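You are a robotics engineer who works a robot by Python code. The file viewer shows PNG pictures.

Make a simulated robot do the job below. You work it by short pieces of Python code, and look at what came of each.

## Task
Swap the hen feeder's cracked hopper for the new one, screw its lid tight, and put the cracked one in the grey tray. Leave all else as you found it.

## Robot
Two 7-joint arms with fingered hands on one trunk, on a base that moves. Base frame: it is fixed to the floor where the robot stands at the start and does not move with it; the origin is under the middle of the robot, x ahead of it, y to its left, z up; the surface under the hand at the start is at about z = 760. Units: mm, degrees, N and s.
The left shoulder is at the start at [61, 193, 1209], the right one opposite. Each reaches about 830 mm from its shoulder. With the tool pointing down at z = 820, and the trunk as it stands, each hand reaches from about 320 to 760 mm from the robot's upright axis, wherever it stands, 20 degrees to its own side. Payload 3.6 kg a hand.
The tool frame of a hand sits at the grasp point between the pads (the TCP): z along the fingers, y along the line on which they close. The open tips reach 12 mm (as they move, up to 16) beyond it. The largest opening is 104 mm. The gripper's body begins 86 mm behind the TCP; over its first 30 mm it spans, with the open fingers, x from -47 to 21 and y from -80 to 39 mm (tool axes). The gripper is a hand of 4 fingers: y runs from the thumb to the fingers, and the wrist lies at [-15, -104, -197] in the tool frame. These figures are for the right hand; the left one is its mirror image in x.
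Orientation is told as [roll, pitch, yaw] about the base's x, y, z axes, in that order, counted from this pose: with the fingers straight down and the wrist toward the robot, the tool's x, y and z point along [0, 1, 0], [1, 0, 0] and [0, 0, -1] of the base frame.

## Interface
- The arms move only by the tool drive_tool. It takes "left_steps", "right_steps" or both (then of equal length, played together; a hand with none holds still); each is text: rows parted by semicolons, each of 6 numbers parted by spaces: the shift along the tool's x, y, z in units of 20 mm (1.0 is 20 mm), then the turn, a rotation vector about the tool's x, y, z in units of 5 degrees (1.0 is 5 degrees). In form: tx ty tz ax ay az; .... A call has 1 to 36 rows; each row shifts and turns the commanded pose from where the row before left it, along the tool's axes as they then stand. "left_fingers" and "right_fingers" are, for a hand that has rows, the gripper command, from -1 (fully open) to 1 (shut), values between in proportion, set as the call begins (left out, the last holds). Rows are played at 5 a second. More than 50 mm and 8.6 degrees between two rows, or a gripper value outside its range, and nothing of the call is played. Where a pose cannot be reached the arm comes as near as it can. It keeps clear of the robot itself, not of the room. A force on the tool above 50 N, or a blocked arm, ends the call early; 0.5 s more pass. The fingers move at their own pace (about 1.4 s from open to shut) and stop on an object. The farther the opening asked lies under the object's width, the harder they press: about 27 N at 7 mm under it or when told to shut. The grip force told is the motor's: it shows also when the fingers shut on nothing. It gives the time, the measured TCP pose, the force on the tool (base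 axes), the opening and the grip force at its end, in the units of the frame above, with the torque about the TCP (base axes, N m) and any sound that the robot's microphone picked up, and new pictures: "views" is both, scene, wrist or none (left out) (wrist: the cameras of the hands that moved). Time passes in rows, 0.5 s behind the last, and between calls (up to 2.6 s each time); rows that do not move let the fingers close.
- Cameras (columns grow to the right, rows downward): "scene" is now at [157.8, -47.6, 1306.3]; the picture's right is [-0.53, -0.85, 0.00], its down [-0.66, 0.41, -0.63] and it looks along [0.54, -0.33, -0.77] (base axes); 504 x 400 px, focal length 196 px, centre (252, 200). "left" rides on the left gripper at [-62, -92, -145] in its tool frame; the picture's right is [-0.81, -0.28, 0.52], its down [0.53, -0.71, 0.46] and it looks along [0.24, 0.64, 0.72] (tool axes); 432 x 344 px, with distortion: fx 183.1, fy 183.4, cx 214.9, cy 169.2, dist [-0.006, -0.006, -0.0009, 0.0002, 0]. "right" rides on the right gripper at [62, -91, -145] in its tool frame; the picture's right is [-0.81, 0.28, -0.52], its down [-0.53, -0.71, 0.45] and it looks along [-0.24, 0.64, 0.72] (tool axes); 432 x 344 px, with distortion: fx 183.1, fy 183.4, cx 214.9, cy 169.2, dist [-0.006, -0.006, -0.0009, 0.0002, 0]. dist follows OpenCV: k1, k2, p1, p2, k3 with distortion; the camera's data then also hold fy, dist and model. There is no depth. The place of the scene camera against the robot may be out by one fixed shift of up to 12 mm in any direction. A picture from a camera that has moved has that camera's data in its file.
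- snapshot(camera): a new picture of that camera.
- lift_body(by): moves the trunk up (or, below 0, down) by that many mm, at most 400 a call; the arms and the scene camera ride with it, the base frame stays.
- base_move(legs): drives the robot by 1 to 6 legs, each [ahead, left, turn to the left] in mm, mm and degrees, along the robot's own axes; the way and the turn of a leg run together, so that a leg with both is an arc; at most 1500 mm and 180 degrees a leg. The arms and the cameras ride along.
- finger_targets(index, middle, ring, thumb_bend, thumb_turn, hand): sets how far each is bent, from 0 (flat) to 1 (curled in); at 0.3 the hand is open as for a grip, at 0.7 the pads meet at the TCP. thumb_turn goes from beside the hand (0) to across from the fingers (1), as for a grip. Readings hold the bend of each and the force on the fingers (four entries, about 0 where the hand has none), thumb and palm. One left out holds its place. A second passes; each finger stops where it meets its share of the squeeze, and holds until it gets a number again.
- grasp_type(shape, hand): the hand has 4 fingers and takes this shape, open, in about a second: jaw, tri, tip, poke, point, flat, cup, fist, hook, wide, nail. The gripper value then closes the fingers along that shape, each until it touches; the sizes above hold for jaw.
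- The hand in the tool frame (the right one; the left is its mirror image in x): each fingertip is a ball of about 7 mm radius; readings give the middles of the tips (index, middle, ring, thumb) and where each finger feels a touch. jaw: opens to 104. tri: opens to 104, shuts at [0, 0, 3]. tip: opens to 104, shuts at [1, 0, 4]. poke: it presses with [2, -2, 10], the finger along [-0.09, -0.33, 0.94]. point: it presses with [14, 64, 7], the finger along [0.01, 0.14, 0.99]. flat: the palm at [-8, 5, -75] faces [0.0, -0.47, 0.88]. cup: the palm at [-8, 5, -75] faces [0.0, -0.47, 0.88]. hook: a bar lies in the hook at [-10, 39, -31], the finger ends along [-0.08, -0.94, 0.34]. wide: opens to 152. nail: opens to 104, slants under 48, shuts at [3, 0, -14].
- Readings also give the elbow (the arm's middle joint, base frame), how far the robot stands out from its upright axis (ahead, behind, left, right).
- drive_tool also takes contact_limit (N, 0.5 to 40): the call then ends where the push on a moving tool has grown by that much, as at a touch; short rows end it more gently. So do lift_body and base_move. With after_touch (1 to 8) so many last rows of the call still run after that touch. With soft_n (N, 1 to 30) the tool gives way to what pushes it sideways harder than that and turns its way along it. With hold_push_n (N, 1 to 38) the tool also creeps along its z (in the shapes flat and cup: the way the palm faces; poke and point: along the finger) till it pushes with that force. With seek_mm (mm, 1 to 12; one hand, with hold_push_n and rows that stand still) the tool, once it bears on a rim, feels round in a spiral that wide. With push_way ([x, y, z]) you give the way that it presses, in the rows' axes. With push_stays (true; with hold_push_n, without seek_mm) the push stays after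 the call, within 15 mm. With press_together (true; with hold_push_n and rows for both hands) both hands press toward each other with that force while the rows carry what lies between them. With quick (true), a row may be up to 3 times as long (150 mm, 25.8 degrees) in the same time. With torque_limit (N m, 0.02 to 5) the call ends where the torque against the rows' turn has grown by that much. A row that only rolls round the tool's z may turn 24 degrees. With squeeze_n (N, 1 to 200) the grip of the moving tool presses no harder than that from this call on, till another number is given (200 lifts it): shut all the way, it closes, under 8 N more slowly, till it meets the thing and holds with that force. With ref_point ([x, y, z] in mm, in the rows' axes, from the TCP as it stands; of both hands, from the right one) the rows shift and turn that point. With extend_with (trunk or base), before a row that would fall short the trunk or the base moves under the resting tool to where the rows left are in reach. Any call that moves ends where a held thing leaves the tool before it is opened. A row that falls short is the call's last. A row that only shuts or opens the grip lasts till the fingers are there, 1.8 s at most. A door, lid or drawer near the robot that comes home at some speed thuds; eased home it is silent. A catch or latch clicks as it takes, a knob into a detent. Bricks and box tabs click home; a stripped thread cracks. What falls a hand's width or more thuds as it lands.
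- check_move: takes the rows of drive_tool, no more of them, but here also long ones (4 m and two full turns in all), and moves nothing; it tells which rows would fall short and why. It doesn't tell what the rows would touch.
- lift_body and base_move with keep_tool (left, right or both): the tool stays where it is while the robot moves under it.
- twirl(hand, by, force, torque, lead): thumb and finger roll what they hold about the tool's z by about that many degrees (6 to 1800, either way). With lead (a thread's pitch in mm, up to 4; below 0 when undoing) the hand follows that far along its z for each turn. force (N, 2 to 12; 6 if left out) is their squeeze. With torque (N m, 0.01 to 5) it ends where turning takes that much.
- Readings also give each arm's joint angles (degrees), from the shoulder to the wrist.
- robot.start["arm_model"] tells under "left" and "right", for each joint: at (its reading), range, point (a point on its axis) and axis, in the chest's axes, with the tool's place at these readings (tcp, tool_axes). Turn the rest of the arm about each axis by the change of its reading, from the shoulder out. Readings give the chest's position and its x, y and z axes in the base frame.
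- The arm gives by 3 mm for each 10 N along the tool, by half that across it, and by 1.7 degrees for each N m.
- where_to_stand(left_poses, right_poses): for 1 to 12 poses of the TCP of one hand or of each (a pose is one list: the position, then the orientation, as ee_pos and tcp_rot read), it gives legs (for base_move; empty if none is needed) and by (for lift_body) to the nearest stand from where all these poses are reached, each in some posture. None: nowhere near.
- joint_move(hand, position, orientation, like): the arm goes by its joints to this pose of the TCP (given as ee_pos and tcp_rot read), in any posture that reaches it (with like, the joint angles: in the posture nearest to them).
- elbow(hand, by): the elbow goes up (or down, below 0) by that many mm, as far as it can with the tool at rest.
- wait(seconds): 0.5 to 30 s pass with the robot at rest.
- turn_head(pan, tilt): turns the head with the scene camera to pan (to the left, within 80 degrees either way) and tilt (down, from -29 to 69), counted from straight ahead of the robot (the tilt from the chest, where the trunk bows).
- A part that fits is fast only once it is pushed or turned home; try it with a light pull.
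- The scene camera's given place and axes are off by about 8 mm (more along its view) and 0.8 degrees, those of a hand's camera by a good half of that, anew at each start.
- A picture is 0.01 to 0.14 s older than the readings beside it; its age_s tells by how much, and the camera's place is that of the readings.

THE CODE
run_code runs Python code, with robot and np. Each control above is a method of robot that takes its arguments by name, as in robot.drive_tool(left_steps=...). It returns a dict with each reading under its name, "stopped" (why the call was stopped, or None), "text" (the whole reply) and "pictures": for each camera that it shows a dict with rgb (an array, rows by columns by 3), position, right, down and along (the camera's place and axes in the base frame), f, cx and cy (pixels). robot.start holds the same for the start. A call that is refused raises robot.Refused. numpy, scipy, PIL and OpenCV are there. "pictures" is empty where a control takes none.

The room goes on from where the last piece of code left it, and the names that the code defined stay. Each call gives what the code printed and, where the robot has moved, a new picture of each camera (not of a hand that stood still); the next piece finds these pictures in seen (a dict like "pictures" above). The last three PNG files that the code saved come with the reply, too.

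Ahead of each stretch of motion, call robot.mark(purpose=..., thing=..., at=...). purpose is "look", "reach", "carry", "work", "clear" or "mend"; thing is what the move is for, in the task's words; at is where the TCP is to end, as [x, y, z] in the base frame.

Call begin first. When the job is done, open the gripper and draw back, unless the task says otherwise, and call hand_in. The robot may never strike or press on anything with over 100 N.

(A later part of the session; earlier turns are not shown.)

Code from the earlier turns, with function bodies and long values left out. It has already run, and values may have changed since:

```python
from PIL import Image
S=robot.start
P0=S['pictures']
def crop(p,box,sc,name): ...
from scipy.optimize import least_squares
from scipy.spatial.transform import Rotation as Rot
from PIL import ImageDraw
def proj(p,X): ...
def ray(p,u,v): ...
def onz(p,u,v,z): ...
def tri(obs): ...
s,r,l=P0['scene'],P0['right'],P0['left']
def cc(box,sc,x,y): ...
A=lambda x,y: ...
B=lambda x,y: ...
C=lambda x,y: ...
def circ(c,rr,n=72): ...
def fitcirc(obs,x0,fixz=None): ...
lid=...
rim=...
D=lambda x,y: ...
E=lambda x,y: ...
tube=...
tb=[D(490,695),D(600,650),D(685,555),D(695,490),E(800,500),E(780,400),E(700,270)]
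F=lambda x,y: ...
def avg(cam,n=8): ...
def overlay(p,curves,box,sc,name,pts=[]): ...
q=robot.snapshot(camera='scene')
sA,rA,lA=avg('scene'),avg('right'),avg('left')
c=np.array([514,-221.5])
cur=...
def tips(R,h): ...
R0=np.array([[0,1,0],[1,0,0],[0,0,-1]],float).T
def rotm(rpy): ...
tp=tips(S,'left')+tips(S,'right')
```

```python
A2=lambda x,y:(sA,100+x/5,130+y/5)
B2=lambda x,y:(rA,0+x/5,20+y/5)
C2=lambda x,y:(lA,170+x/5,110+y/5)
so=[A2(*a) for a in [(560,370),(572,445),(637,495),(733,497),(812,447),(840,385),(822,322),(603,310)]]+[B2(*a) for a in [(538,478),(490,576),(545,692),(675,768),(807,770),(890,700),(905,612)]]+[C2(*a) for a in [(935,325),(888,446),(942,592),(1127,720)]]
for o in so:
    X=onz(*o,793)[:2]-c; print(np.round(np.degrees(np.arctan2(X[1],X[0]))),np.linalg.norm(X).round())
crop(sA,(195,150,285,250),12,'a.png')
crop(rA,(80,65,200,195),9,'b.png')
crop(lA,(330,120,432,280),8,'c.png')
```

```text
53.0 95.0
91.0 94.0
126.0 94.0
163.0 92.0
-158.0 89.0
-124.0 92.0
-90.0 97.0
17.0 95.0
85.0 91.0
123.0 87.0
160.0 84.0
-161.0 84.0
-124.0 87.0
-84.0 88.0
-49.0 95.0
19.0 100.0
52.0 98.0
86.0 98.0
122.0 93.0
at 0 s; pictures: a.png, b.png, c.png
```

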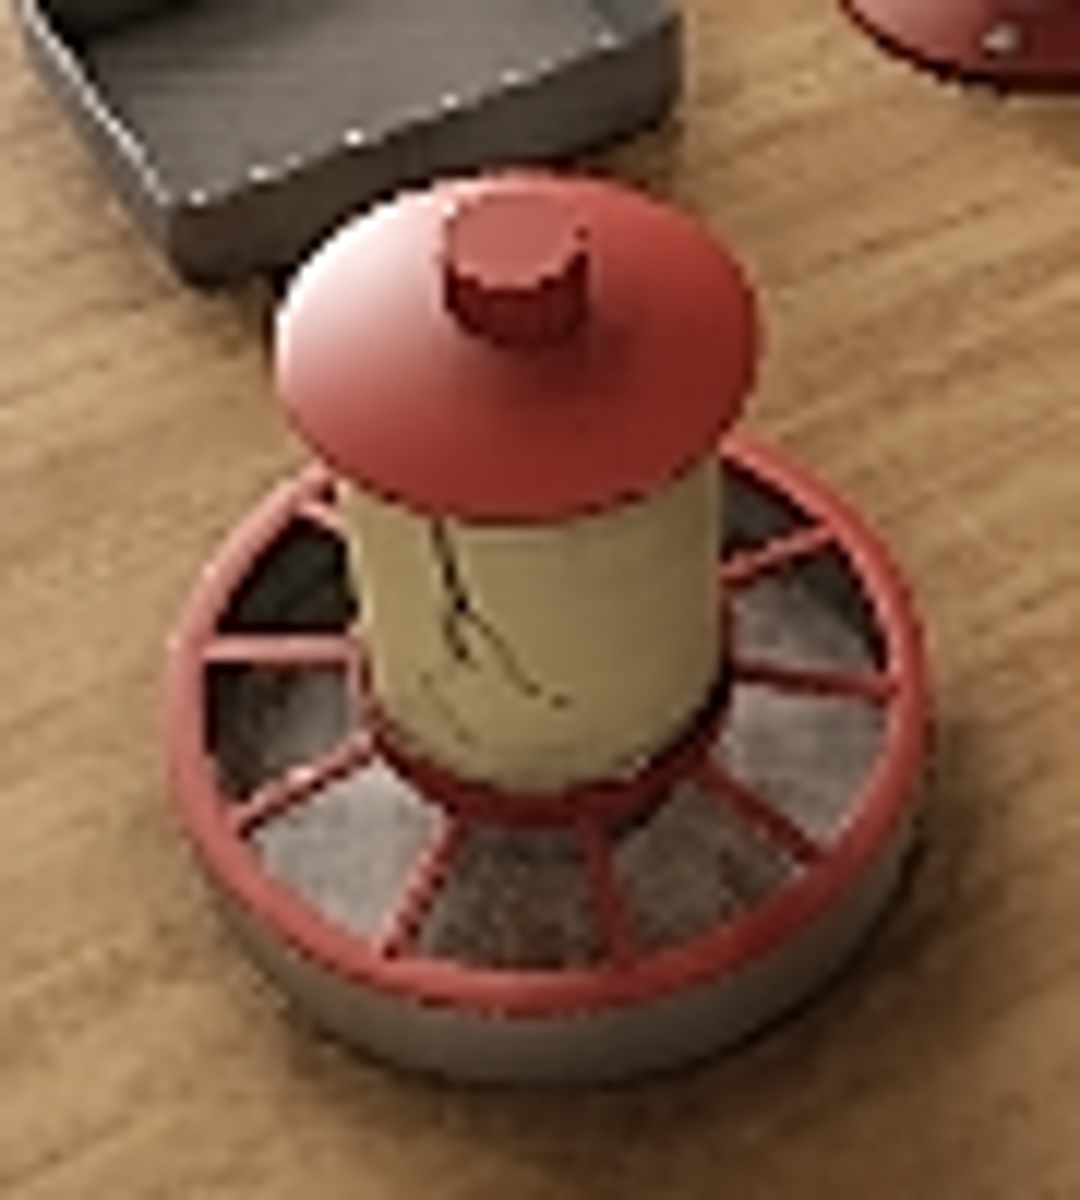

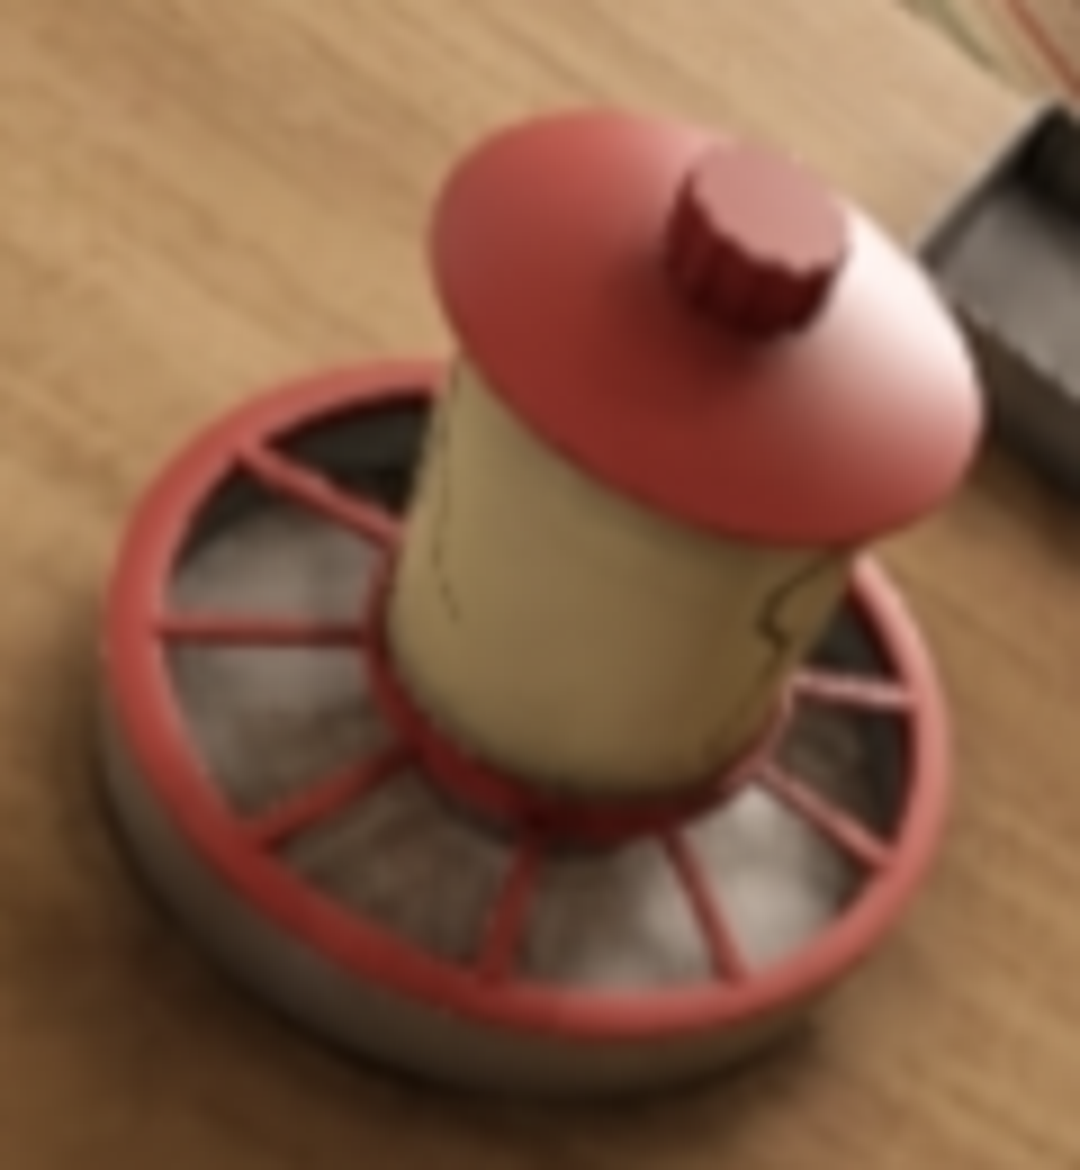

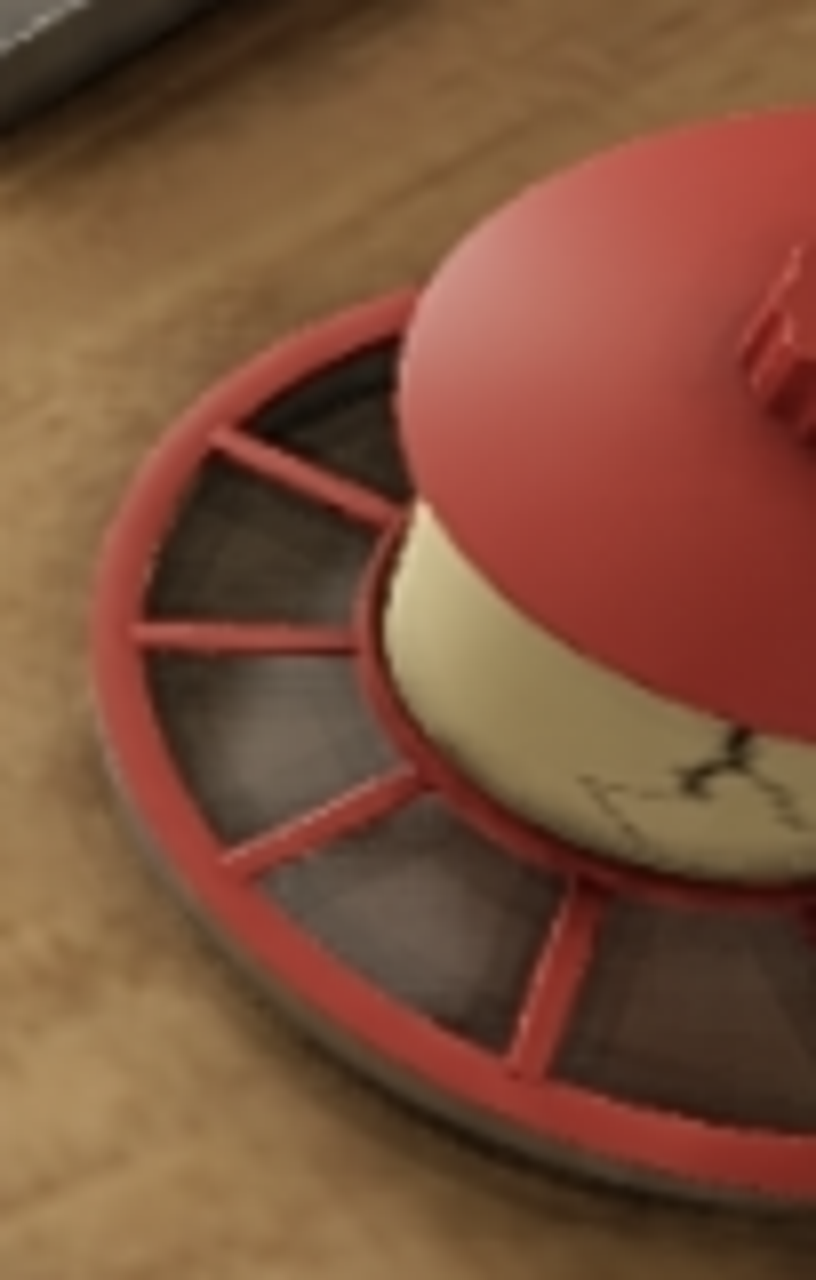

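```python
sA['cam']='scene';rA['cam']='right';lA['cam']='left'
def corr(p,q):
    k=p['cam']; t=np.array([q[k+'_t%d'%i] for i in range(3)]); w=np.array([q[k+'_w%d'%i] for i in range(3)])
    M=np.stack([p['right'],p['down'],p['along']],1); U,_,V=np.linalg.svd(M); M=U@V
    M2=M@Rot.from_rotvec(np.radians(w)).as_matrix()
    o=dict(p); o['position']=p['position']+M@t; o['right'],o['down'],o['along']=M2.T; return o
PAR={}
def par(n,v,sg=1e3): PAR[n]=(v,sg)
for k,(st,sw) in dict(scene=(9,0.6),left=(3,0.35),right=(3,0.35)).items():
    for i in range(3): par(k+'_t%d'%i,0,st); par(k+'_w%d'%i,0,sw)
for n,v in dict(fx=514,fy=-221,a0=17,rs=92,zs=793,ri=52,zi=795,rrim=102,zrim=792,rlid=56,zlid=917,rk=16,zk=952,zkb=935,rpan=100,nx=450,ny=44,rn=48,zn=857,rni=45,zhb=800).items(): par(n,v)
par('zt',757,8)
OBS=[]  # (pic,u,v,kind,fun,sigma)
def addpt(o,f,sg=0.5): OBS.append((o[0],o[1],o[2],'pt',f,sg))
def addc(os,f,sg=0.5):
    for o in os: OBS.append((o[0],o[1],o[2],'c',f,sg))
def cdist(p,u,v,c,rr):
    X=onz(p,u,v,c[2]); d=X[:2]-c[:2]; a=np.arctan2(d[1],d[0])
    aa=a+np.linspace(-0.25,0.25,11)
    uv=proj(p,np.stack([c[0]+rr*np.cos(aa),c[1]+rr*np.sin(aa),np.full(11,c[2])],1))
    m=(uv[1:]+uv[:-1])/2; i=np.argmin(((m-[u,v])**2).sum(1)); t=uv[i+1]-uv[i]; t/=np.linalg.norm(t)
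    e=np.array([u,v])-uv[i]; return t[0]*e[1]-t[1]*e[0]
def solve(verbose=True):
    names=list(PAR); x0=np.array([PAR[n][0] for n in names],float); sg=np.array([PAR[n][1] for n in names],float)
    xi=np.array([Q.get(n,PAR[n][0]) for n in names],float)
    def res(x):
        q=dict(zip(names,x)); cache={}; out=[]
        for p,u,v,kind,f,s_ in OBS:
            if id(p) not in cache: cache[id(p)]=corr(p,q)
            pc=cache[id(p)]
            if kind=='pt': out+=list((proj(pc,f(q))[0]-[u,v])/s_)
            elif kind=='c':
                cc_,rr=f(q); out.append(cdist(pc,u,v,np.array(cc_),rr)/s_)
            elif kind=='cyl':
                cc_,rr=f(q); d=ray(pc,u,v); e=np.array(cc_[:2])-pc['position'][:2]; h=np.linalg.norm(d[:2])
                out.append((abs(d[0]*e[1]-d[1]*e[0])/h-rr)/(np.linalg.norm(e)/h)*pc['f']/s_)
        return np.concatenate([out,(x-x0)/sg])
    o=least_squares(res,xi,loss='soft_l1',f_scale=2,x_scale='jac',max_nfev=30)
    cov=np.linalg.pinv(o.jac.T@o.jac); Q.update(dict(zip(names,o.x)))
    if verbose:
        print('rms',np.sqrt(np.mean(o.fun**2)).round(2),'max',np.abs(o.fun).max().round(1))
        print('; '.join('%s %.1f±%.1f'%(n,v,np.sqrt(cov[i,i])) for i,(n,v) in enumerate(zip(names,o.x))))
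    return o
Q={}
A3=lambda x,y:(sA,195+x/12,150+y/12)
B3=lambda x,y:(rA,80+x/9,65+y/9)
C3=lambda x,y:(lA,330+x/8,120+y/8)
def spoke(k,rn,zn): return lambda q:[q['fx']+q[rn]*np.cos(np.radians(q['a0']+36*k)),q['fy']+q[rn]*np.sin(np.radians(q['a0']+36*k)),q[zn]]
for k,xy in zip([0,1,2,3,4,5,6,7],[(303,508),(203,652),(237,826),(392,958),(620,962),(818,858),(890,683),(828,535)]): addpt(A3(*xy),spoke(k,'rs','zs'))
for k,xy in zip([2,3,4,5,6,7,8],[(247,452),(162,630),(250,838),(490,978),(738,982),(885,858),(912,697)]): addpt(B3(*xy),spoke(k,'rs','zs'))
for k,xy in zip([0,1,2,3],[(218,436),(137,634),(228,866),(527,1075)]): addpt(C3(*xy),spoke(k,'rs','zs'))
for k,xy in zip([1,2,3,4,5,6,7],[(352,650),(372,742),(452,820),(592,825),(700,773),(730,668),(727,578)]): addpt(A3(*xy),spoke(k,'ri','zi'),0.8)
for k,xy in zip([2,3,4,5,6,7,8],[(392,535),(365,633),(402,762),(528,845),(675,838),(758,770),(793,685)]): addpt(B3(*xy),spoke(k,'ri','zi'),0.8)
for k,xy in zip([0,1,2,3],[(392,516),(355,641),(418,778),(588,890)]): addpt(C3(*xy),spoke(k,'ri','zi'),0.8)
fc=lambda r_,z_:(lambda q:([q['fx'],q['fy'],q[z_]],q[r_]))
nc=lambda r_,z_:(lambda q:([q['nx'],q['ny'],q[z_]],q[r_]))
addc([A3(*a) for a in [(275,345),(762,330),(520,168),(520,522),(340,475),(700,470),(340,225),(700,220)]]+[B3(*a) for a in [(430,245),(590,110),(480,150),(986,410),(810,550),(600,478),(480,372),(930,510),(940,300)]]+[C3(*a) for a in [(398,390),(430,275),(600,155),(800,103),(430,505),(600,660),(800,742)]],fc('rlid','zlid'),0.6)
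addpt(A3(514,240),lambda q:[q['fx'],q['fy'],q['zk']]); addpt(B3(767,208),lambda q:[q['fx'],q['fy'],q['zk']])
addc([A3(442,240),A3(588,240),A3(514,290),B3(688,178),B3(848,240),B3(795,273),B3(735,146),C3(790,320)],fc('rk','zk'))
addc([A3(514,348),A3(465,328),A3(570,325),B3(775,340),B3(705,305),B3(668,240),C3(745,355),C3(790,430)],fc('rk','zkb'),0.7)
addc([A3(*a) for a in [(166,700),(935,720),(540,1022),(260,910),(850,900),(250,520),(830,505)]]+[B3(*a) for a in [(104,640),(200,435),(400,360),(950,770),(640,1040),(860,945),(300,935),(900,600)]]+[C3(*a) for a in [(88,650),(150,450),(300,330),(250,930),(500,1120),(800,1198)]],fc('rrim','zrim'),0.8)
addc([A3(570,1083),A3(400,1052),A3(760,1030),B3(590,1098),B3(380,1035),B3(200,905),B3(780,1045)],fc('rpan','zt'),0.8)
D2=lambda x,y:(sA,120+x/10,220+y/10)
E2=lambda x,y:(lA,240+x/9,255+y/9)
addc([D2(150,400),D2(430,152),D2(574,285),D2(300,534),D2(470,472),D2(240,230),D2(200,510),D2(540,200),E2(170,430),E2(390,170),E2(744,600),E2(664,350),E2(250,690),E2(230,245),E2(700,760),B2(108,150),B2(60,75),B2(0,45),B2(40,212)],nc('rn','zn'))
addc([D2(490,695),D2(600,650),D2(680,560),E2(803,500),E2(782,400),E2(700,270),B2(176,410),B2(150,450),B2(60,478)],nc('rn','zt'),0.7)
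addc([E2(360,390),E2(400,262),E2(420,555),E2(620,686),E2(520,650),D2(430,428),D2(490,385)],nc('rni','zt'),0.8)
for o in [A3(340,490),A3(365,650),A3(722,470),A3(726,620),B3(455,360),B3(398,570),B3(848,560),B3(800,670),C3(415,510)]:
    OBS.append((*o,'cyl',fc('rn','zt'),0.6))
# tray corners
A1=lambda x,y:(sA,180+x/7,100+y/7); B1=lambda x,y:(rA,70+x/6,50+y/6); C1=lambda x,y:(lA,270+x/4,30+y/4)
par('ztr',790)
for n,X,os in [('t1',(892,-212),[A1(108,338),C1(90,288),B1(762,160)]),('t2',(892,-403),[A1(385,242),B1(1000,352),C1(333,122)]),('t3',(742,-400),[A1(500,362),B1(940,478),C1(522,208)]),('t4',(750,-214),[A1(205,470),C1(212,400),B1(672,262)])]:
    par(n+'x',X[0]);par(n+'y',X[1])
    for o in os: addpt(o,(lambda n:lambda q:[q[n+'x'],q[n+'y'],q['ztr']])(n),0.9)
o=solve()
def model():
    q=Q; f=[q['fx'],q['fy']]; n=[q['nx'],q['ny']]
    return [circ([*f,q['zk']],q['rk']),circ([*f,q['zlid']],q['rlid']),circ([*f,q['zrim']],q['rrim']),circ([*f,q['zt']],q['rpan']),circ([*f,q['zi']],q['ri']),circ([*n,q['zn']],q['rn']),circ([*n,q['zt']],q['rn'])]
overlay(corr(sA,Q),model(),(100,130,380,310),5,'a.png',tp)
overlay(corr(rA,Q),model(),(0,20,260,290),4,'b.png',tp)
overlay(corr(lA,Q),model(),(170,110,432,344),4,'c.png',tp)
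```

```text
rms 0.7 max 2.6
scene_t0 -10.3±3.3; scene_w0 0.1±0.2; scene_t1 -0.0±3.2; scene_w1 0.0±0.3; scene_t2 18.1±4.3; scene_w2 0.2±0.2; left_t0 2.0±3.0; left_w0 -0.1±0.2; left_t1 0.0±2.3; left_w1 -0.4±0.2; left_t2 2.1±2.7; left_w2 0.0±0.2; right_t0 1.2±2.4; right_w0 -0.1±0.3; right_t1 -0.9±2.7; right_w1 -0.2±0.2; right_t2 -7.7±3.1; right_w2 -0.1±0.2; fx 522.1±3.4; fy -217.0±2.5; a0 18.1±0.3; rs 93.5±1.2; zs 790.4±5.4; ri 53.6±0.8; zi 794.2±5.4; rrim 103.6±1.4; zrim 788.9±5.5; rlid 56.4±0.7; zlid 916.1±4.0; rk 15.7±0.4; zk 945.4±3.7; zkb 928.0±3.9; rpan 100.7±2.0; nx 452.1±3.0; ny 42.0±3.7; rn 46.4±0.6; zn 866.2±4.5; rni 42.3±0.9; zhb 800.0±1000.0; zt 749.8±5.8; ztr 786.5±6.8; t1x 898.7±9.4; t1y -211.0±3.8; t2x 897.9±9.4; t2y -400.2±5.4; t3x 750.7±7.1; t3y -398.5±5.1; t4x 754.5±7.1; t4y -210.3±3.4
at 0 s; pictures: a.png, b.png, c.png
```

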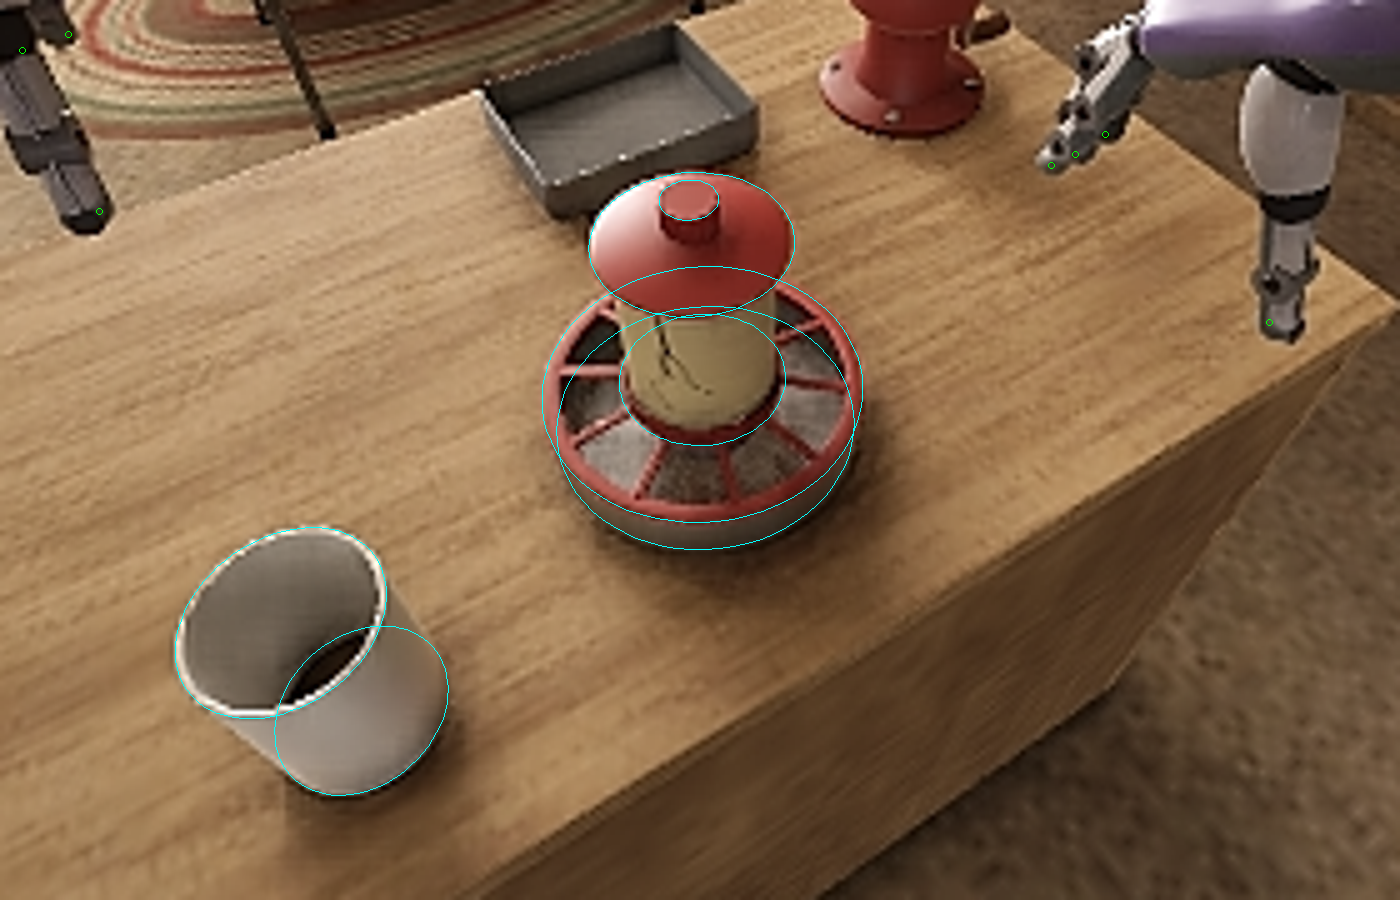

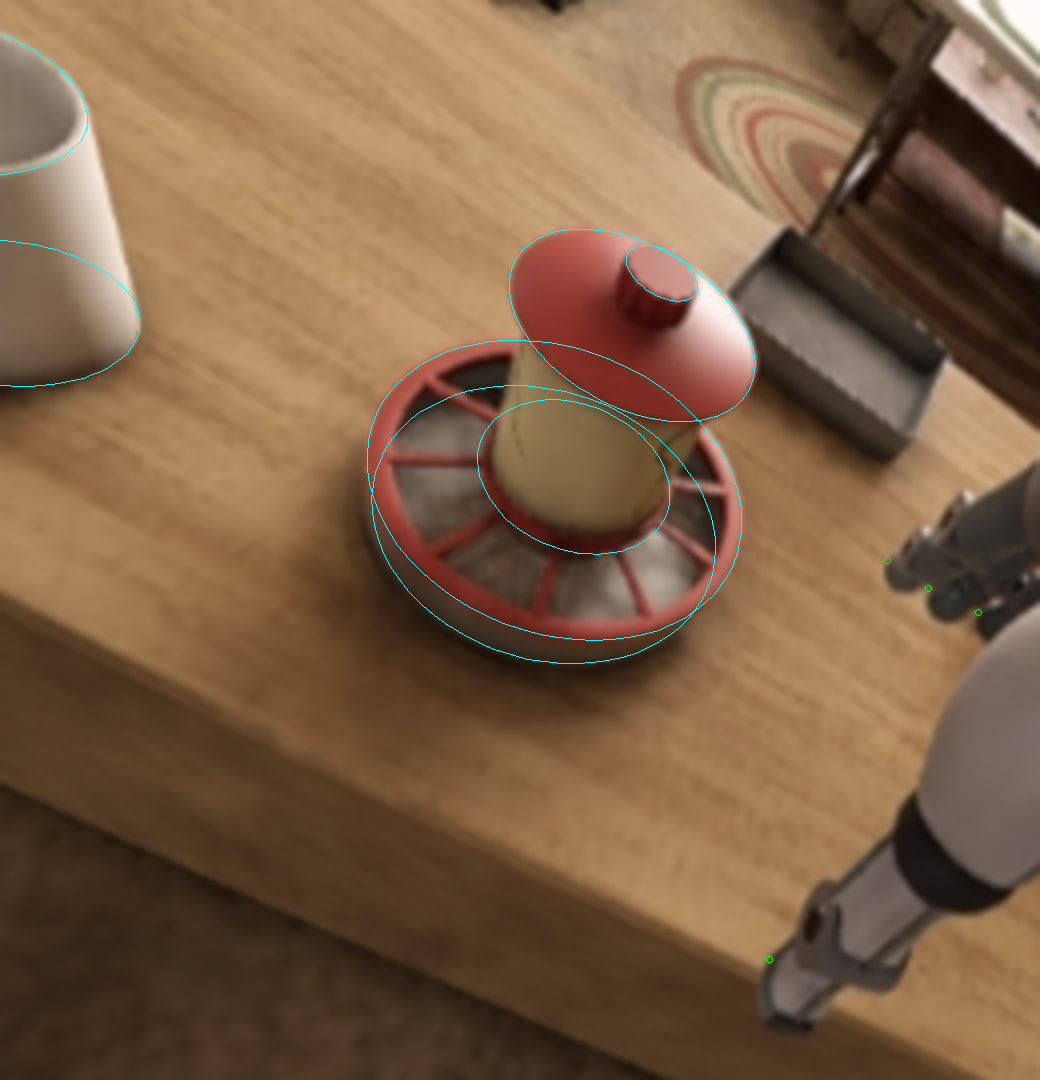

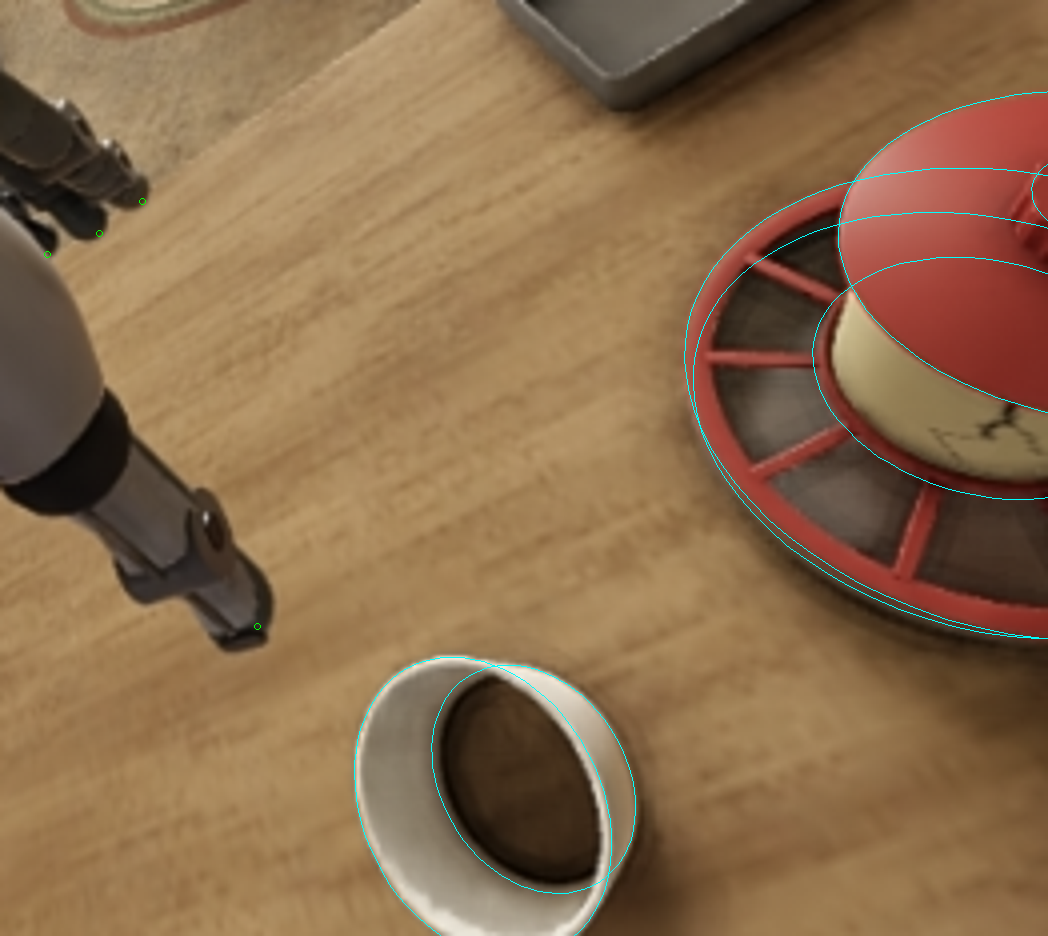

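```python
from scipy.spatial.transform import Slerp
ST=dict(S)
def rpy_of(M): return Rot.from_matrix(M@R0.T).as_euler('xyz',degrees=True)
def cur(h): return np.array(ST[h+'_ee_pos'],float),rotm(ST[h+'_tcp_rot'])
def rows_from(p0,M0,poses):
    out=[]
    for p,M in poses:
        t=M0.T@(np.array(p)-p0)/20; w=np.degrees(Rot.from_matrix(M0.T@M).as_rotvec())/5
        out.append(' '.join('%.4f'%a for a in [*t,*w])); p0,M0=np.array(p,float),M
    return '; '.join(out)
def chk(h,poses):
    r_=robot.check_move(**{h+'_steps':rows_from(*cur(h),poses)}); return r_['text']
K=np.array([522,-217,937.])
for h in ['left','right']:
    for sg in (1,-1):
        print(h,sg,chk(h,[(K+[0,0,50],rotm([0,0,0]))]+[(K,rotm([0,0,sg*y])) for y in range(0,200,15)]),'\n')
T=np.array([815,-305,850.])
for pit in (0,-20,-40,-60):
    print(pit,robot.where_to_stand(right_poses=[[*T,0,pit,-8]])['text'])
```

```text
left 1 left hand would fall short: row 4, 5, 6, 7, 8, 9, 10, 11, 12, 13, 14, 15 (row 4: joint 2 at its end (1 is at the shoulder); short by 0.0 mm and 14.0 degrees; no clear posture reaches the last pose from here; it does with the base 200.0 mm ahead and 0.0 to the left; with extend_with the robot looks for a place from which the rows are in reach)
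left fingertips at the last pose, as now bent (base frame): [[465.0, -227.0, 934.0], [468.0, -244.0, 933.0], [472.0, -260.0, 937.0], [579.0, -202.0, 935.0]] 

left -1 left hand would fall short: row 10, 11, 12, 13, 14, 15 (row 10: joint 2 at its end (1 is at the shoulder); short by 1.0 mm and 12.0 degrees; no clear posture reaches the last pose from here; it does with the base 141.0 mm ahead and -141.0 to the left; with extend_with the robot looks for a place from which the rows are in reach)
left fingertips at the last pose, as now bent (base frame): [[468.0, -197.0, 934.0], [462.0, -213.0, 933.0], [457.0, -229.0, 937.0], [579.0, -233.0, 935.0]] 

right 1 every row is in reach
right fingertips at the last pose, as now bent (base frame): [[467.0, -239.0, 934.0], [461.0, -222.0, 933.0], [457.0, -206.0, 937.0], [578.0, -202.0, 935.0]] 

right -1 right hand would fall short: row 12, 13, 14, 15 (row 12: joint 3, 7 at its end (1 is at the shoulder); short by 2.0 mm and 4.0 degrees; another posture of the arm reaches the last pose; with extend_with the robot looks for a place from which the rows are in reach)
right fingertips at the last pose, as now bent (base frame): [[463.0, -209.0, 934.0], [467.0, -192.0, 933.0], [471.0, -175.0, 937.0], [578.0, -233.0, 935.0]] 

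0 legs: [[0.0, -225.0, 0.0], [0.0, 0.0, 60.0]]
by: -200.0
-20 legs: [[0.0, -75.0, 0.0], [0.0, 0.0, 30.0]]
by: -200.0
-40 legs: []
by: -400.0
-60 legs: []
by: -300.0
at 0 s; pictures: scene
```

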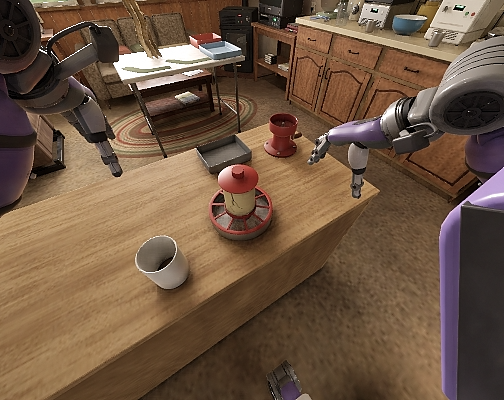

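```python
def side(psi,t):
    a,b=np.radians(psi),np.radians(t)
    z=np.array([np.cos(a)*np.cos(b),np.sin(a)*np.cos(b),-np.sin(b)]); x=np.array([np.cos(a)*np.sin(b),np.sin(a)*np.sin(b),np.cos(b)])
    return np.stack([x,np.cross(z,x),z],1)
def P(p,M): return [float(a) for a in [*p,*rpy_of(M)]]
for xt in (700,740,770,790,812,830):
    print(xt,robot.where_to_stand(right_poses=[P([xt,-305,825],side(22,20))])['text'].replace('\n',' '))
for yr in [(-90,0),(-120,30),(-150,60),(-170,90)]:
  for ps in (25,40):
    L=[P(K,rotm([0,0,y])) for y in np.linspace(*yr,5)]
    Rr=[P([522,-217,865],side(55,20)),P([522,-217,1010],side(55,20)),P([812,-305,825],side(ps,20)),P([812,-305,900],side(ps,20)),P([452,42,820],side(80,20))]
    print(yr,ps,robot.where_to_stand(left_poses=L,right_poses=Rr)['text'].replace('\n',' '))
```

```text
700 legs: [] by: -100.0
740 legs: [] by: -200.0
770 legs: [] by: -200.0
790 legs: [] by: -300.0
812 legs: [] by: -300.0
830 legs: [] by: -400.0
(-90, 0) 25 legs: [[0.0, -150.0, 0.0]] by: -100.0
(-90, 0) 40 legs: [[0.0, -150.0, 0.0]] by: -100.0
(-120, 30) 25 legs: [[0.0, -150.0, 0.0]] by: -100.0
(-120, 30) 40 legs: [[0.0, -150.0, 0.0]] by: -100.0
(-150, 60) 25 legs: None by: None
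(-150, 60) 40 legs: None by: None
(-170, 90) 25 legs: None by: None
(-170, 90) 40 legs: None by: None
at 0 s; pictures: scene
```

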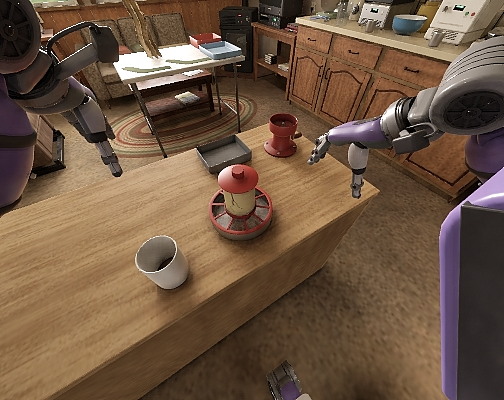

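```python
AM=S['arm_model']
def rv(a,t):
    Kx=np.array([[0,-a[2],a[1]],[a[2],0,-a[0]],[-a[1],a[0],0]]); return np.eye(3)+np.sin(t)*Kx+(1-np.cos(t))*Kx@Kx
AMn={h:dict(at=np.array(AM[h]['at']),rg=np.array(AM[h]['range']),pt=np.array(AM[h]['point']),ax=np.array([np.array(a)/np.linalg.norm(a) for a in AM[h]['axis']]),tcp=np.array(AM[h]['tcp']),M=np.array(AM[h]['tool_axes']).T) for h in AM}
def fk(h,q,ch):
    m=AMn[h]; Rr=ch[1].copy(); t=ch[0].copy(); pts=[];axs=[]
    for i in range(7):
        pts.append(Rr@m['pt'][i]+t); axs.append(Rr@m['ax'][i])
        Ri=rv(m['ax'][i],np.radians(q[i]-m['at'][i])); t=t+Rr@(m['pt'][i]-Ri@m['pt'][i]); Rr=Rr@Ri
    return Rr@m['tcp']+t,Rr@m['M'],np.array(pts),np.array(axs)
def chest(R): return (np.array(R['chest position'],float),np.array(R['chest axes'],float).T)
for h in AM: 
    p,M,pts,_=fk(h,S[h+'_joint angles'],chest(S)); print(p.round(),rpy_of(M).round(1),pts.round()[[1,3,5,6]].tolist())
def ik(h,p,M,q0,ch,it=60):
    m=AMn[h]; q=np.array(q0,float); lo,hi=m['rg'][:,0]+1,m['rg'][:,1]-1; mid=(lo+hi)/2; hw=(hi-lo)/2
    for k in range(it):
        pp,MM,pts,axs=fk(h,q,ch)
        e=np.concatenate([(p-pp)/300,Rot.from_matrix(M@MM.T).as_rotvec()])
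        J=np.concatenate([np.cross(axs,pp-pts).T/300,axs.T])
        u=(q-mid)/hw; g=-np.sign(u)*np.abs(u)**7*0.15*(k<it-12)
        act=np.ones(7)
        for _ in range(3):
            Ja=J*act; Ji=Ja.T@np.linalg.inv(Ja@Ja.T+1e-3*np.eye(6)); dq=Ji@e+(np.eye(7)-Ji@Ja)@(g*act)
            bad=((q>=hi-1e-6)&(dq>0))|((q<=lo+1e-6)&(dq<0))
            if not bad.any(): break
            act[bad]=0
        dq=np.degrees(dq); dq*=min(1,15/np.abs(dq).max().clip(1e-9)); q=np.clip(q+dq,lo,hi)
    pp,MM,pts,_=fk(h,q,ch)
    return q,np.linalg.norm(p-pp),np.degrees(Rot.from_matrix(M@MM.T).magnitude()),pts
def stand(x,y,th,dz):
    c0=chest(S); Rz=rv([0,0,1],np.radians(th)); return (Rz@c0[0]+[x,y,dz],Rz@c0[1])
def interp(p0,M0,p1,M1,n):
    w=Rot.from_matrix(M0.T@M1).as_rotvec(); return [(p0+(np.array(p1)-p0)*k/n,M0@Rot.from_rotvec(w*k/n).as_matrix()) for k in range(1,n+1)]
def track(h,way,q,ch,n=5):
    p0,M0,_,_=fk(h,q,ch); out=[]
    for p,M in way:
        for pp,MM in interp(p0,M0,p,M,n): q,e1,e2,pts=ik(h,pp,MM,q,ch,25)
        out.append((q,e1,e2,pts)); p0,M0=np.array(p,float),M
    return out
for st in [(0,0,0,-100),(0,-150,0,-100),(0,-220,0,-100),(0,-220,0,-150),(40,-220,0,-100),(0,-250,10,-100)]:
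    ch=stand(*st); print(st)
    q=track('left',[(K,rotm([0,0,-45]))],S['left_joint angles'],ch)[0][0]
    rg=[]
    for sg in (1,-1):
        ys=[-45+sg*15*k for k in range(1,15)]
        o=track('left',[(K,rotm([0,0,y])) for y in ys],q,ch,1); ok=-45
        for y,a in zip(ys,o):
            if a[1]>1.5 or a[2]>0.7: break
            ok=y
        rg.append(ok)
    print(' left yaw',rg)
    for a in track('right',[([522,-217,865],side(55,20)),([522,-217,1020],side(55,20)),([812,-305,900],side(30,20)),([812,-305,825],side(30,20)),([600,-330,900],side(40,20)),([452,42,1000],side(80,20)),([452,42,820],side(80,20))],S['right_joint angles'],ch):
        print('  ',a[0].round(),round(a[1],1),round(a[2],1),a[3][3].round(),a[3][5].round())
```

```text
[ 549.   12. 1076.] [-0.1 -0.  -0. ] [[61.0, 192.0, 1208.0], [347.0, 222.0, 1083.0], [444.0, 27.0, 1273.0], [477.0, 27.0, 1229.0]]
[ 339. -347. 1004.] [0.1 0.1 0.1] [[61.0, -193.0, 1208.0], [-5.0, -473.0, 1084.0], [235.0, -362.0, 1201.0], [268.0, -362.0, 1157.0]]
(0, 0, 0, -100)
 left yaw [15, -105]
   [ 16.  31.   5. 121.  41. -37.  70.] 0.0 0.0 [  52. -354.  839.] [ 327. -313.  918.]
   [ 34.  38.  10. 133.  44. -64.  86.] 0.0 0.0 [ 132. -389.  874.] [ 327. -313. 1073.]
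   [ 74.  15.  -4.  50.   8. -26.  83.] 0.0 0.0 [ 309. -272.  933.] [ 595. -310.  953.]
   [75. 14. -7. 32. 10. -9. 81.] 0.0 0.0 [ 316. -263.  939.] [ 595. -310.  878.]
   [ 29.  37.   6. 107.  32. -38.  85.] 0.0 0.0 [ 112. -384.  865.] [ 387. -372.  953.]
   [ 47.  20. -28. 138.  27. -69.  90.] 0.0 0.0 [ 199. -287.  843.] [ 316. -127. 1053.]
   [ 26.  24. -33. 120.  22. -32.  78.] 0.0 0.0 [  96. -307.  818.] [ 316. -127.  873.]
(0, -150, 0, -100)
 left yaw [90, -150]
   [ 24.  18. -18. 125.   3. -45.  93.] 0.0 0.0 [  87. -431.  808.] [ 327. -313.  918.]
   [ 46.  17. -16. 138.  12. -79.  94.] 0.0 0.0 [ 200. -427.  840.] [ 327. -313. 1073.]
   [ 72.   2. -11.  56. -21. -33. 109.] 0.0 0.0 [ 310. -348.  918.] [ 595. -310.  953.]
   [ 71.  -2.  -3.  41. -40. -19. 120.] 0.0 0.0 [ 308. -329.  916.] [ 595. -310.  878.]
   [ 34.  20.  -8. 117.   3. -51.  97.] 0.0 0.0 [ 139. -445.  822.] [ 387. -372.  953.]
   [ 55.  -1. -48. 123.   4. -71.  97.] 0.0 0.0 [ 234. -315.  848.] [ 316. -127. 1053.]
   [ 38.   7. -53. 106.  -8. -37. 102.] 0.0 0.0 [ 154. -358.  809.] [ 316. -127.  873.]
(0, -220, 0, -100)
 left yaw [135, -165]
   [ 28.  12. -29. 122. -11. -49. 100.] 0.0 0.0 [ 108. -462.  802.] [ 327. -313.  918.]
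   [ 50.   8. -28. 135.  -1. -82.  97.] 0.0 0.0 [ 218. -442.  838.] [ 327. -313. 1073.]
   [ 74.  -3. -19.  52. -31. -37. 123.] 0.0 0.0 [ 317. -388.  929.] [ 595. -310.  953.]
   [ 74.  -8. -10.  35. -57. -23. 141.] 0.0 0.0 [ 316. -367.  931.] [ 595. -310.  878.]
   [ 37.  12. -17. 117. -10. -55. 102.] 0.0 0.0 [ 153. -471.  814.] [ 387. -372.  953.]
   [ 62.  -8. -56. 111.  -3. -69. 107.] 0.0 0.0 [ 259. -347.  874.] [ 316. -127. 1053.]
   [ 45.  -1. -61.  95. -19. -39. 115.] 0.0 0.0 [ 186. -381.  822.] [ 316. -127.  873.]
(0, -220, 0, -150)
 left yaw [120, -165]
   [ 36.  15. -32. 128.  -9. -60. 104.] 0.0 0.0 [ 147. -479.  764.] [ 327. -313.  918.]
   [ 61.   8. -28. 135.   3. -91. 100.] 0.0 0.0 [ 266. -444.  823.] [ 327. -313. 1073.]
   [ 78.  -0. -23.  58. -23. -44. 119.] 0.0 0.0 [ 327. -399.  892.] [ 595. -310.  953.]
   [ 74.  -3. -19.  48. -36. -33. 128.] 0.0 0.0 [ 315. -385.  877.] [ 595. -310.  878.]
   [ 43.  14. -18. 122.  -6. -65. 102.] 0.0 0.0 [ 184. -480.  778.] [ 387. -372.  953.]
   [ 71.  -8. -56. 112.   3. -76. 111.] 0.0 0.0 [ 295. -343.  861.] [ 316. -127. 1053.]
   [ 52.  -0. -64. 102. -14. -49. 116.] 0.0 0.0 [ 217. -385.  787.] [ 316. -127.  873.]
(40, -220, 0, -100)
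 left yaw [120, -225]
   [ 19.   7. -26. 129. -12. -48.  93.] 0.0 0.0 [  98. -440.  796.] [ 327. -313.  918.]
   [ 45.   5. -28. 142.  -5. -86.  94.] 0.0 0.0 [ 233. -426.  824.] [ 327. -313. 1073.]
   [ 66.  -1. -20.  69. -28. -44. 118.] 0.0 0.0 [ 327. -399.  891.] [ 595. -310.  953.]
   [ 63.  -4. -16.  58. -41. -32. 128.] 0.0 0.0 [ 315. -384.  881.] [ 595. -310.  878.]
   [ 31.  14. -17. 125. -12. -57. 103.] 0.0 0.0 [ 161. -480.  808.] [ 387. -372.  953.]
   [ 57.  -9. -59. 118.  -8. -74. 107.] 0.0 0.0 [ 278. -339.  860.] [ 316. -127. 1053.]
   [ 41.  -0. -64. 101. -24. -42. 116.] 0.0 0.0 [ 200. -385.  812.] [ 316. -127.  873.]
(0, -250, 10, -100)
 left yaw [105, -135]
   [ 22.   9. -21. 127. -17. -50. 100.] 0.0 0.0 [ 113. -465.  797.] [ 327. -313.  918.]
   [ 45.   7. -22. 140.  -7. -85.  95.] 0.0 0.0 [ 232. -432.  827.] [ 327. -313. 1073.]
   [ 67.   2. -10.  65. -32. -42. 118.] 0.0 0.0 [ 324. -396.  898.] [ 595. -310.  953.]
   [ 65.  -2.  -3.  52. -48. -29. 129.] 0.0 0.0 [ 314. -378.  891.] [ 595. -310.  878.]
   [ 30.  11.  -8. 123. -14. -57. 101.] 0.0 0.0 [ 161. -476.  805.] [ 387. -372.  953.]
   [ 59.  -6. -51. 113.  -8. -72. 106.] 0.0 0.0 [ 270. -342.  864.] [ 316. -127. 1053.]
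   [ 43.   0. -54.  97. -24. -42. 117.] 0.0 0.0 [ 201. -387.  816.] [ 316. -127.  873.]
at 0 s; pictures: none, as the robot has not moved
```

```python
def upd(r_,keys=('ee_pos','tcp_rot','contact_force','wrist_torque','opening','grip_force'),hands=('left','right')):
    ST.update({k:v for k,v in r_.items() if k!='pictures'})
    print('t',r_.get('time_s'),'stopped:',r_.get('stopped'))
    for h in hands: print(' ',h,{k:r_.get(h+'_'+k) for k in keys})
    for ln in r_['text'].split('\n'):
        if not ln.startswith(('left_','right_','time_s','trunk travel','stands out','chest','head pan','robot x')): print('  |',ln)
    return r_
robot.mark(purpose='reach',thing="the hen feeder's lid",at=[548,-187,1077])
r_=upd(robot.base_move(legs=[[0,-200,0]]))
s1=avg('scene',4); s1['cam']='scene'; ST1=dict(ST)
r_=upd(robot.lift_body(by=-110,keep_tool='left'))
robot.mark(purpose='look',thing='the hen feeder',at=ST['left_ee_pos'])
r_=upd(robot.turn_head(pan=0,tilt=45))
print(r_['text'])
```

```text
t 2.5 stopped: None
  left {'ee_pos': [548.5, -185.2, 1077.4], 'tcp_rot': [0.0, 0.0, 0.0], 'contact_force': [0.5, -0.1, 0.8], 'wrist_torque': [0.0, 0.04, 0.0], 'opening': 103.6, 'grip_force': 0.1}
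  right {'ee_pos': [339.4, -545.5, 1006.6], 'tcp_rot': [0.0, 0.0, 0.0], 'contact_force': [-0.9, 0.4, 0.5], 'wrist_torque': [0.0, 0.0, -0.01], 'opening': 103.7, 'grip_force': 0.0}
t 4.7 stopped: None
  left {'ee_pos': [548.1, -187.3, 1078.4], 'tcp_rot': [0.0, 0.0, 0.0], 'contact_force': [-1.0, -0.1, 0.2], 'wrist_torque': [0.0, 0.0, -0.04], 'opening': 103.6, 'grip_force': 0.0}
  right {'ee_pos': [329.0, -546.6, 860.0], 'tcp_rot': [0.2, 7.8, 0.1], 'contact_force': [-0.1, 0.5, 0.1], 'wrist_torque': [0.01, 0.03, 0.02], 'opening': 103.7, 'grip_force': 0.0}
t 6.1 stopped: None
  left {'ee_pos': [548.4, -188.3, 1076.9], 'tcp_rot': [0.0, 0.0, 0.0], 'contact_force': [-0.4, 0.6, 0.0], 'wrist_torque': [-0.01, 0.0, -0.01], 'opening': 103.6, 'grip_force': 0.1}
  right {'ee_pos': [328.9, -546.5, 859.8], 'tcp_rot': [0.2, 7.8, 0.1], 'contact_force': [0.3, -0.6, -0.4], 'wrist_torque': [0.01, 0.02, 0.0], 'opening': 103.7, 'grip_force': 0.1}
time_s: 6.1
left_ee_pos: [548.4, -188.3, 1076.9]
left_tcp_rot: [0.0, 0.0, 0.0]
left_contact_force: [-0.4, 0.6, 0.0]
left_wrist_torque: [-0.01, 0.0, -0.01]
left_opening: 103.6
left_grip_force: 0.1
left_shape: jaw
left_bend: [0.3, 0.3, 0.3, 0.3, 0.97]
left_finger forces: [0.0, 0.0, 0.0, 0.0, 0.0, 0.0]
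left_fingertips: [[-6.1, 58.6, 3.0], [11.0, 58.5, 3.9], [28.1, 59.9, 0.2], [0.1, -58.5, 2.6]]
left_joint angles: [119.3, 15.3, -52.3, 99.1, 51.4, -115.2, 61.5]
left_elbow: [389.8, 52.7, 1100.7]
right_ee_pos: [328.9, -546.5, 859.8]
right_tcp_rot: [0.2, 7.8, 0.1]
right_contact_force: [0.3, -0.6, -0.4]
right_wrist_torque: [0.01, 0.02, 0.0]
right_opening: 103.7
right_grip_force: 0.1
right_shape: jaw
right_bend: [0.3, 0.3, 0.3, 0.3, 0.97]
right_finger forces: [0.0, 0.0, 0.0, 0.1, 0.1, 0.1]
right_fingertips: [[6.2, 58.1, 3.1], [-10.4, 59.1, 4.2], [-27.6, 59.0, 0.1], [0.1, -58.5, 1.6]]
right_joint angles: [-6.9, 57.3, 47.2, 143.7, 63.6, -85.0, 26.4]
right_elbow: [-0.1, -666.1, 971.8]
trunk travel left (down, up): [-330.0, 206.0]
robot x, y, heading: [-1.2, -202.4, -0.1]
stands out: [624.0, 278.0, 322.0, 541.0]
chest position: [65.9, -200.7, 1111.7]
chest axes: [[0.8424, 0.0, -0.5389], [0.0, 1.0, 0.0], [0.5389, 0.0, 0.8424]]
head pan, tilt: [0.1, 45.0]
at 6 s; pictures: scene, right, left
```

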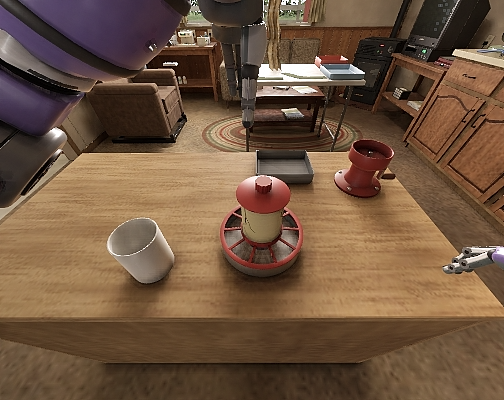

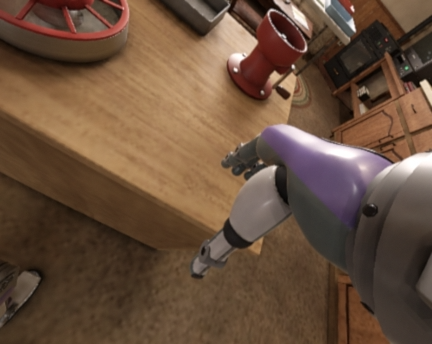

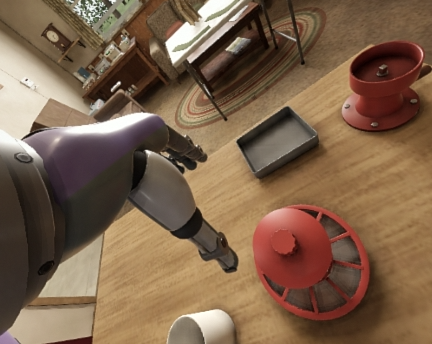

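```python
def grab(cam,n=6):
    p=avg(cam,n); p['cam']=cam; return p
s2,l2,r2=grab('scene'),grab('left'),grab('right')
print({k:s2[k] for k in ('position','right','down','along')})
overlay(corr(s2,Q),model(),(95,135,325,295),6,'a.png')
overlay(corr(l2,Q),model(),(240,190,385,330),8,'b.png')
overlay(corr(r2,Q),model(),(0,0,150,80),8,'c.png')
```

```text
{'position': array([ 208.5, -199.6, 1203.6]), 'right': array([ 0.0016, -1.    ,  0.    ]), 'down': array([-0.7066, -0.0011, -0.7077]), 'along': array([ 0.7077,  0.0011, -0.7066])}
at 6 s; pictures: a.png, b.png, c.png
```

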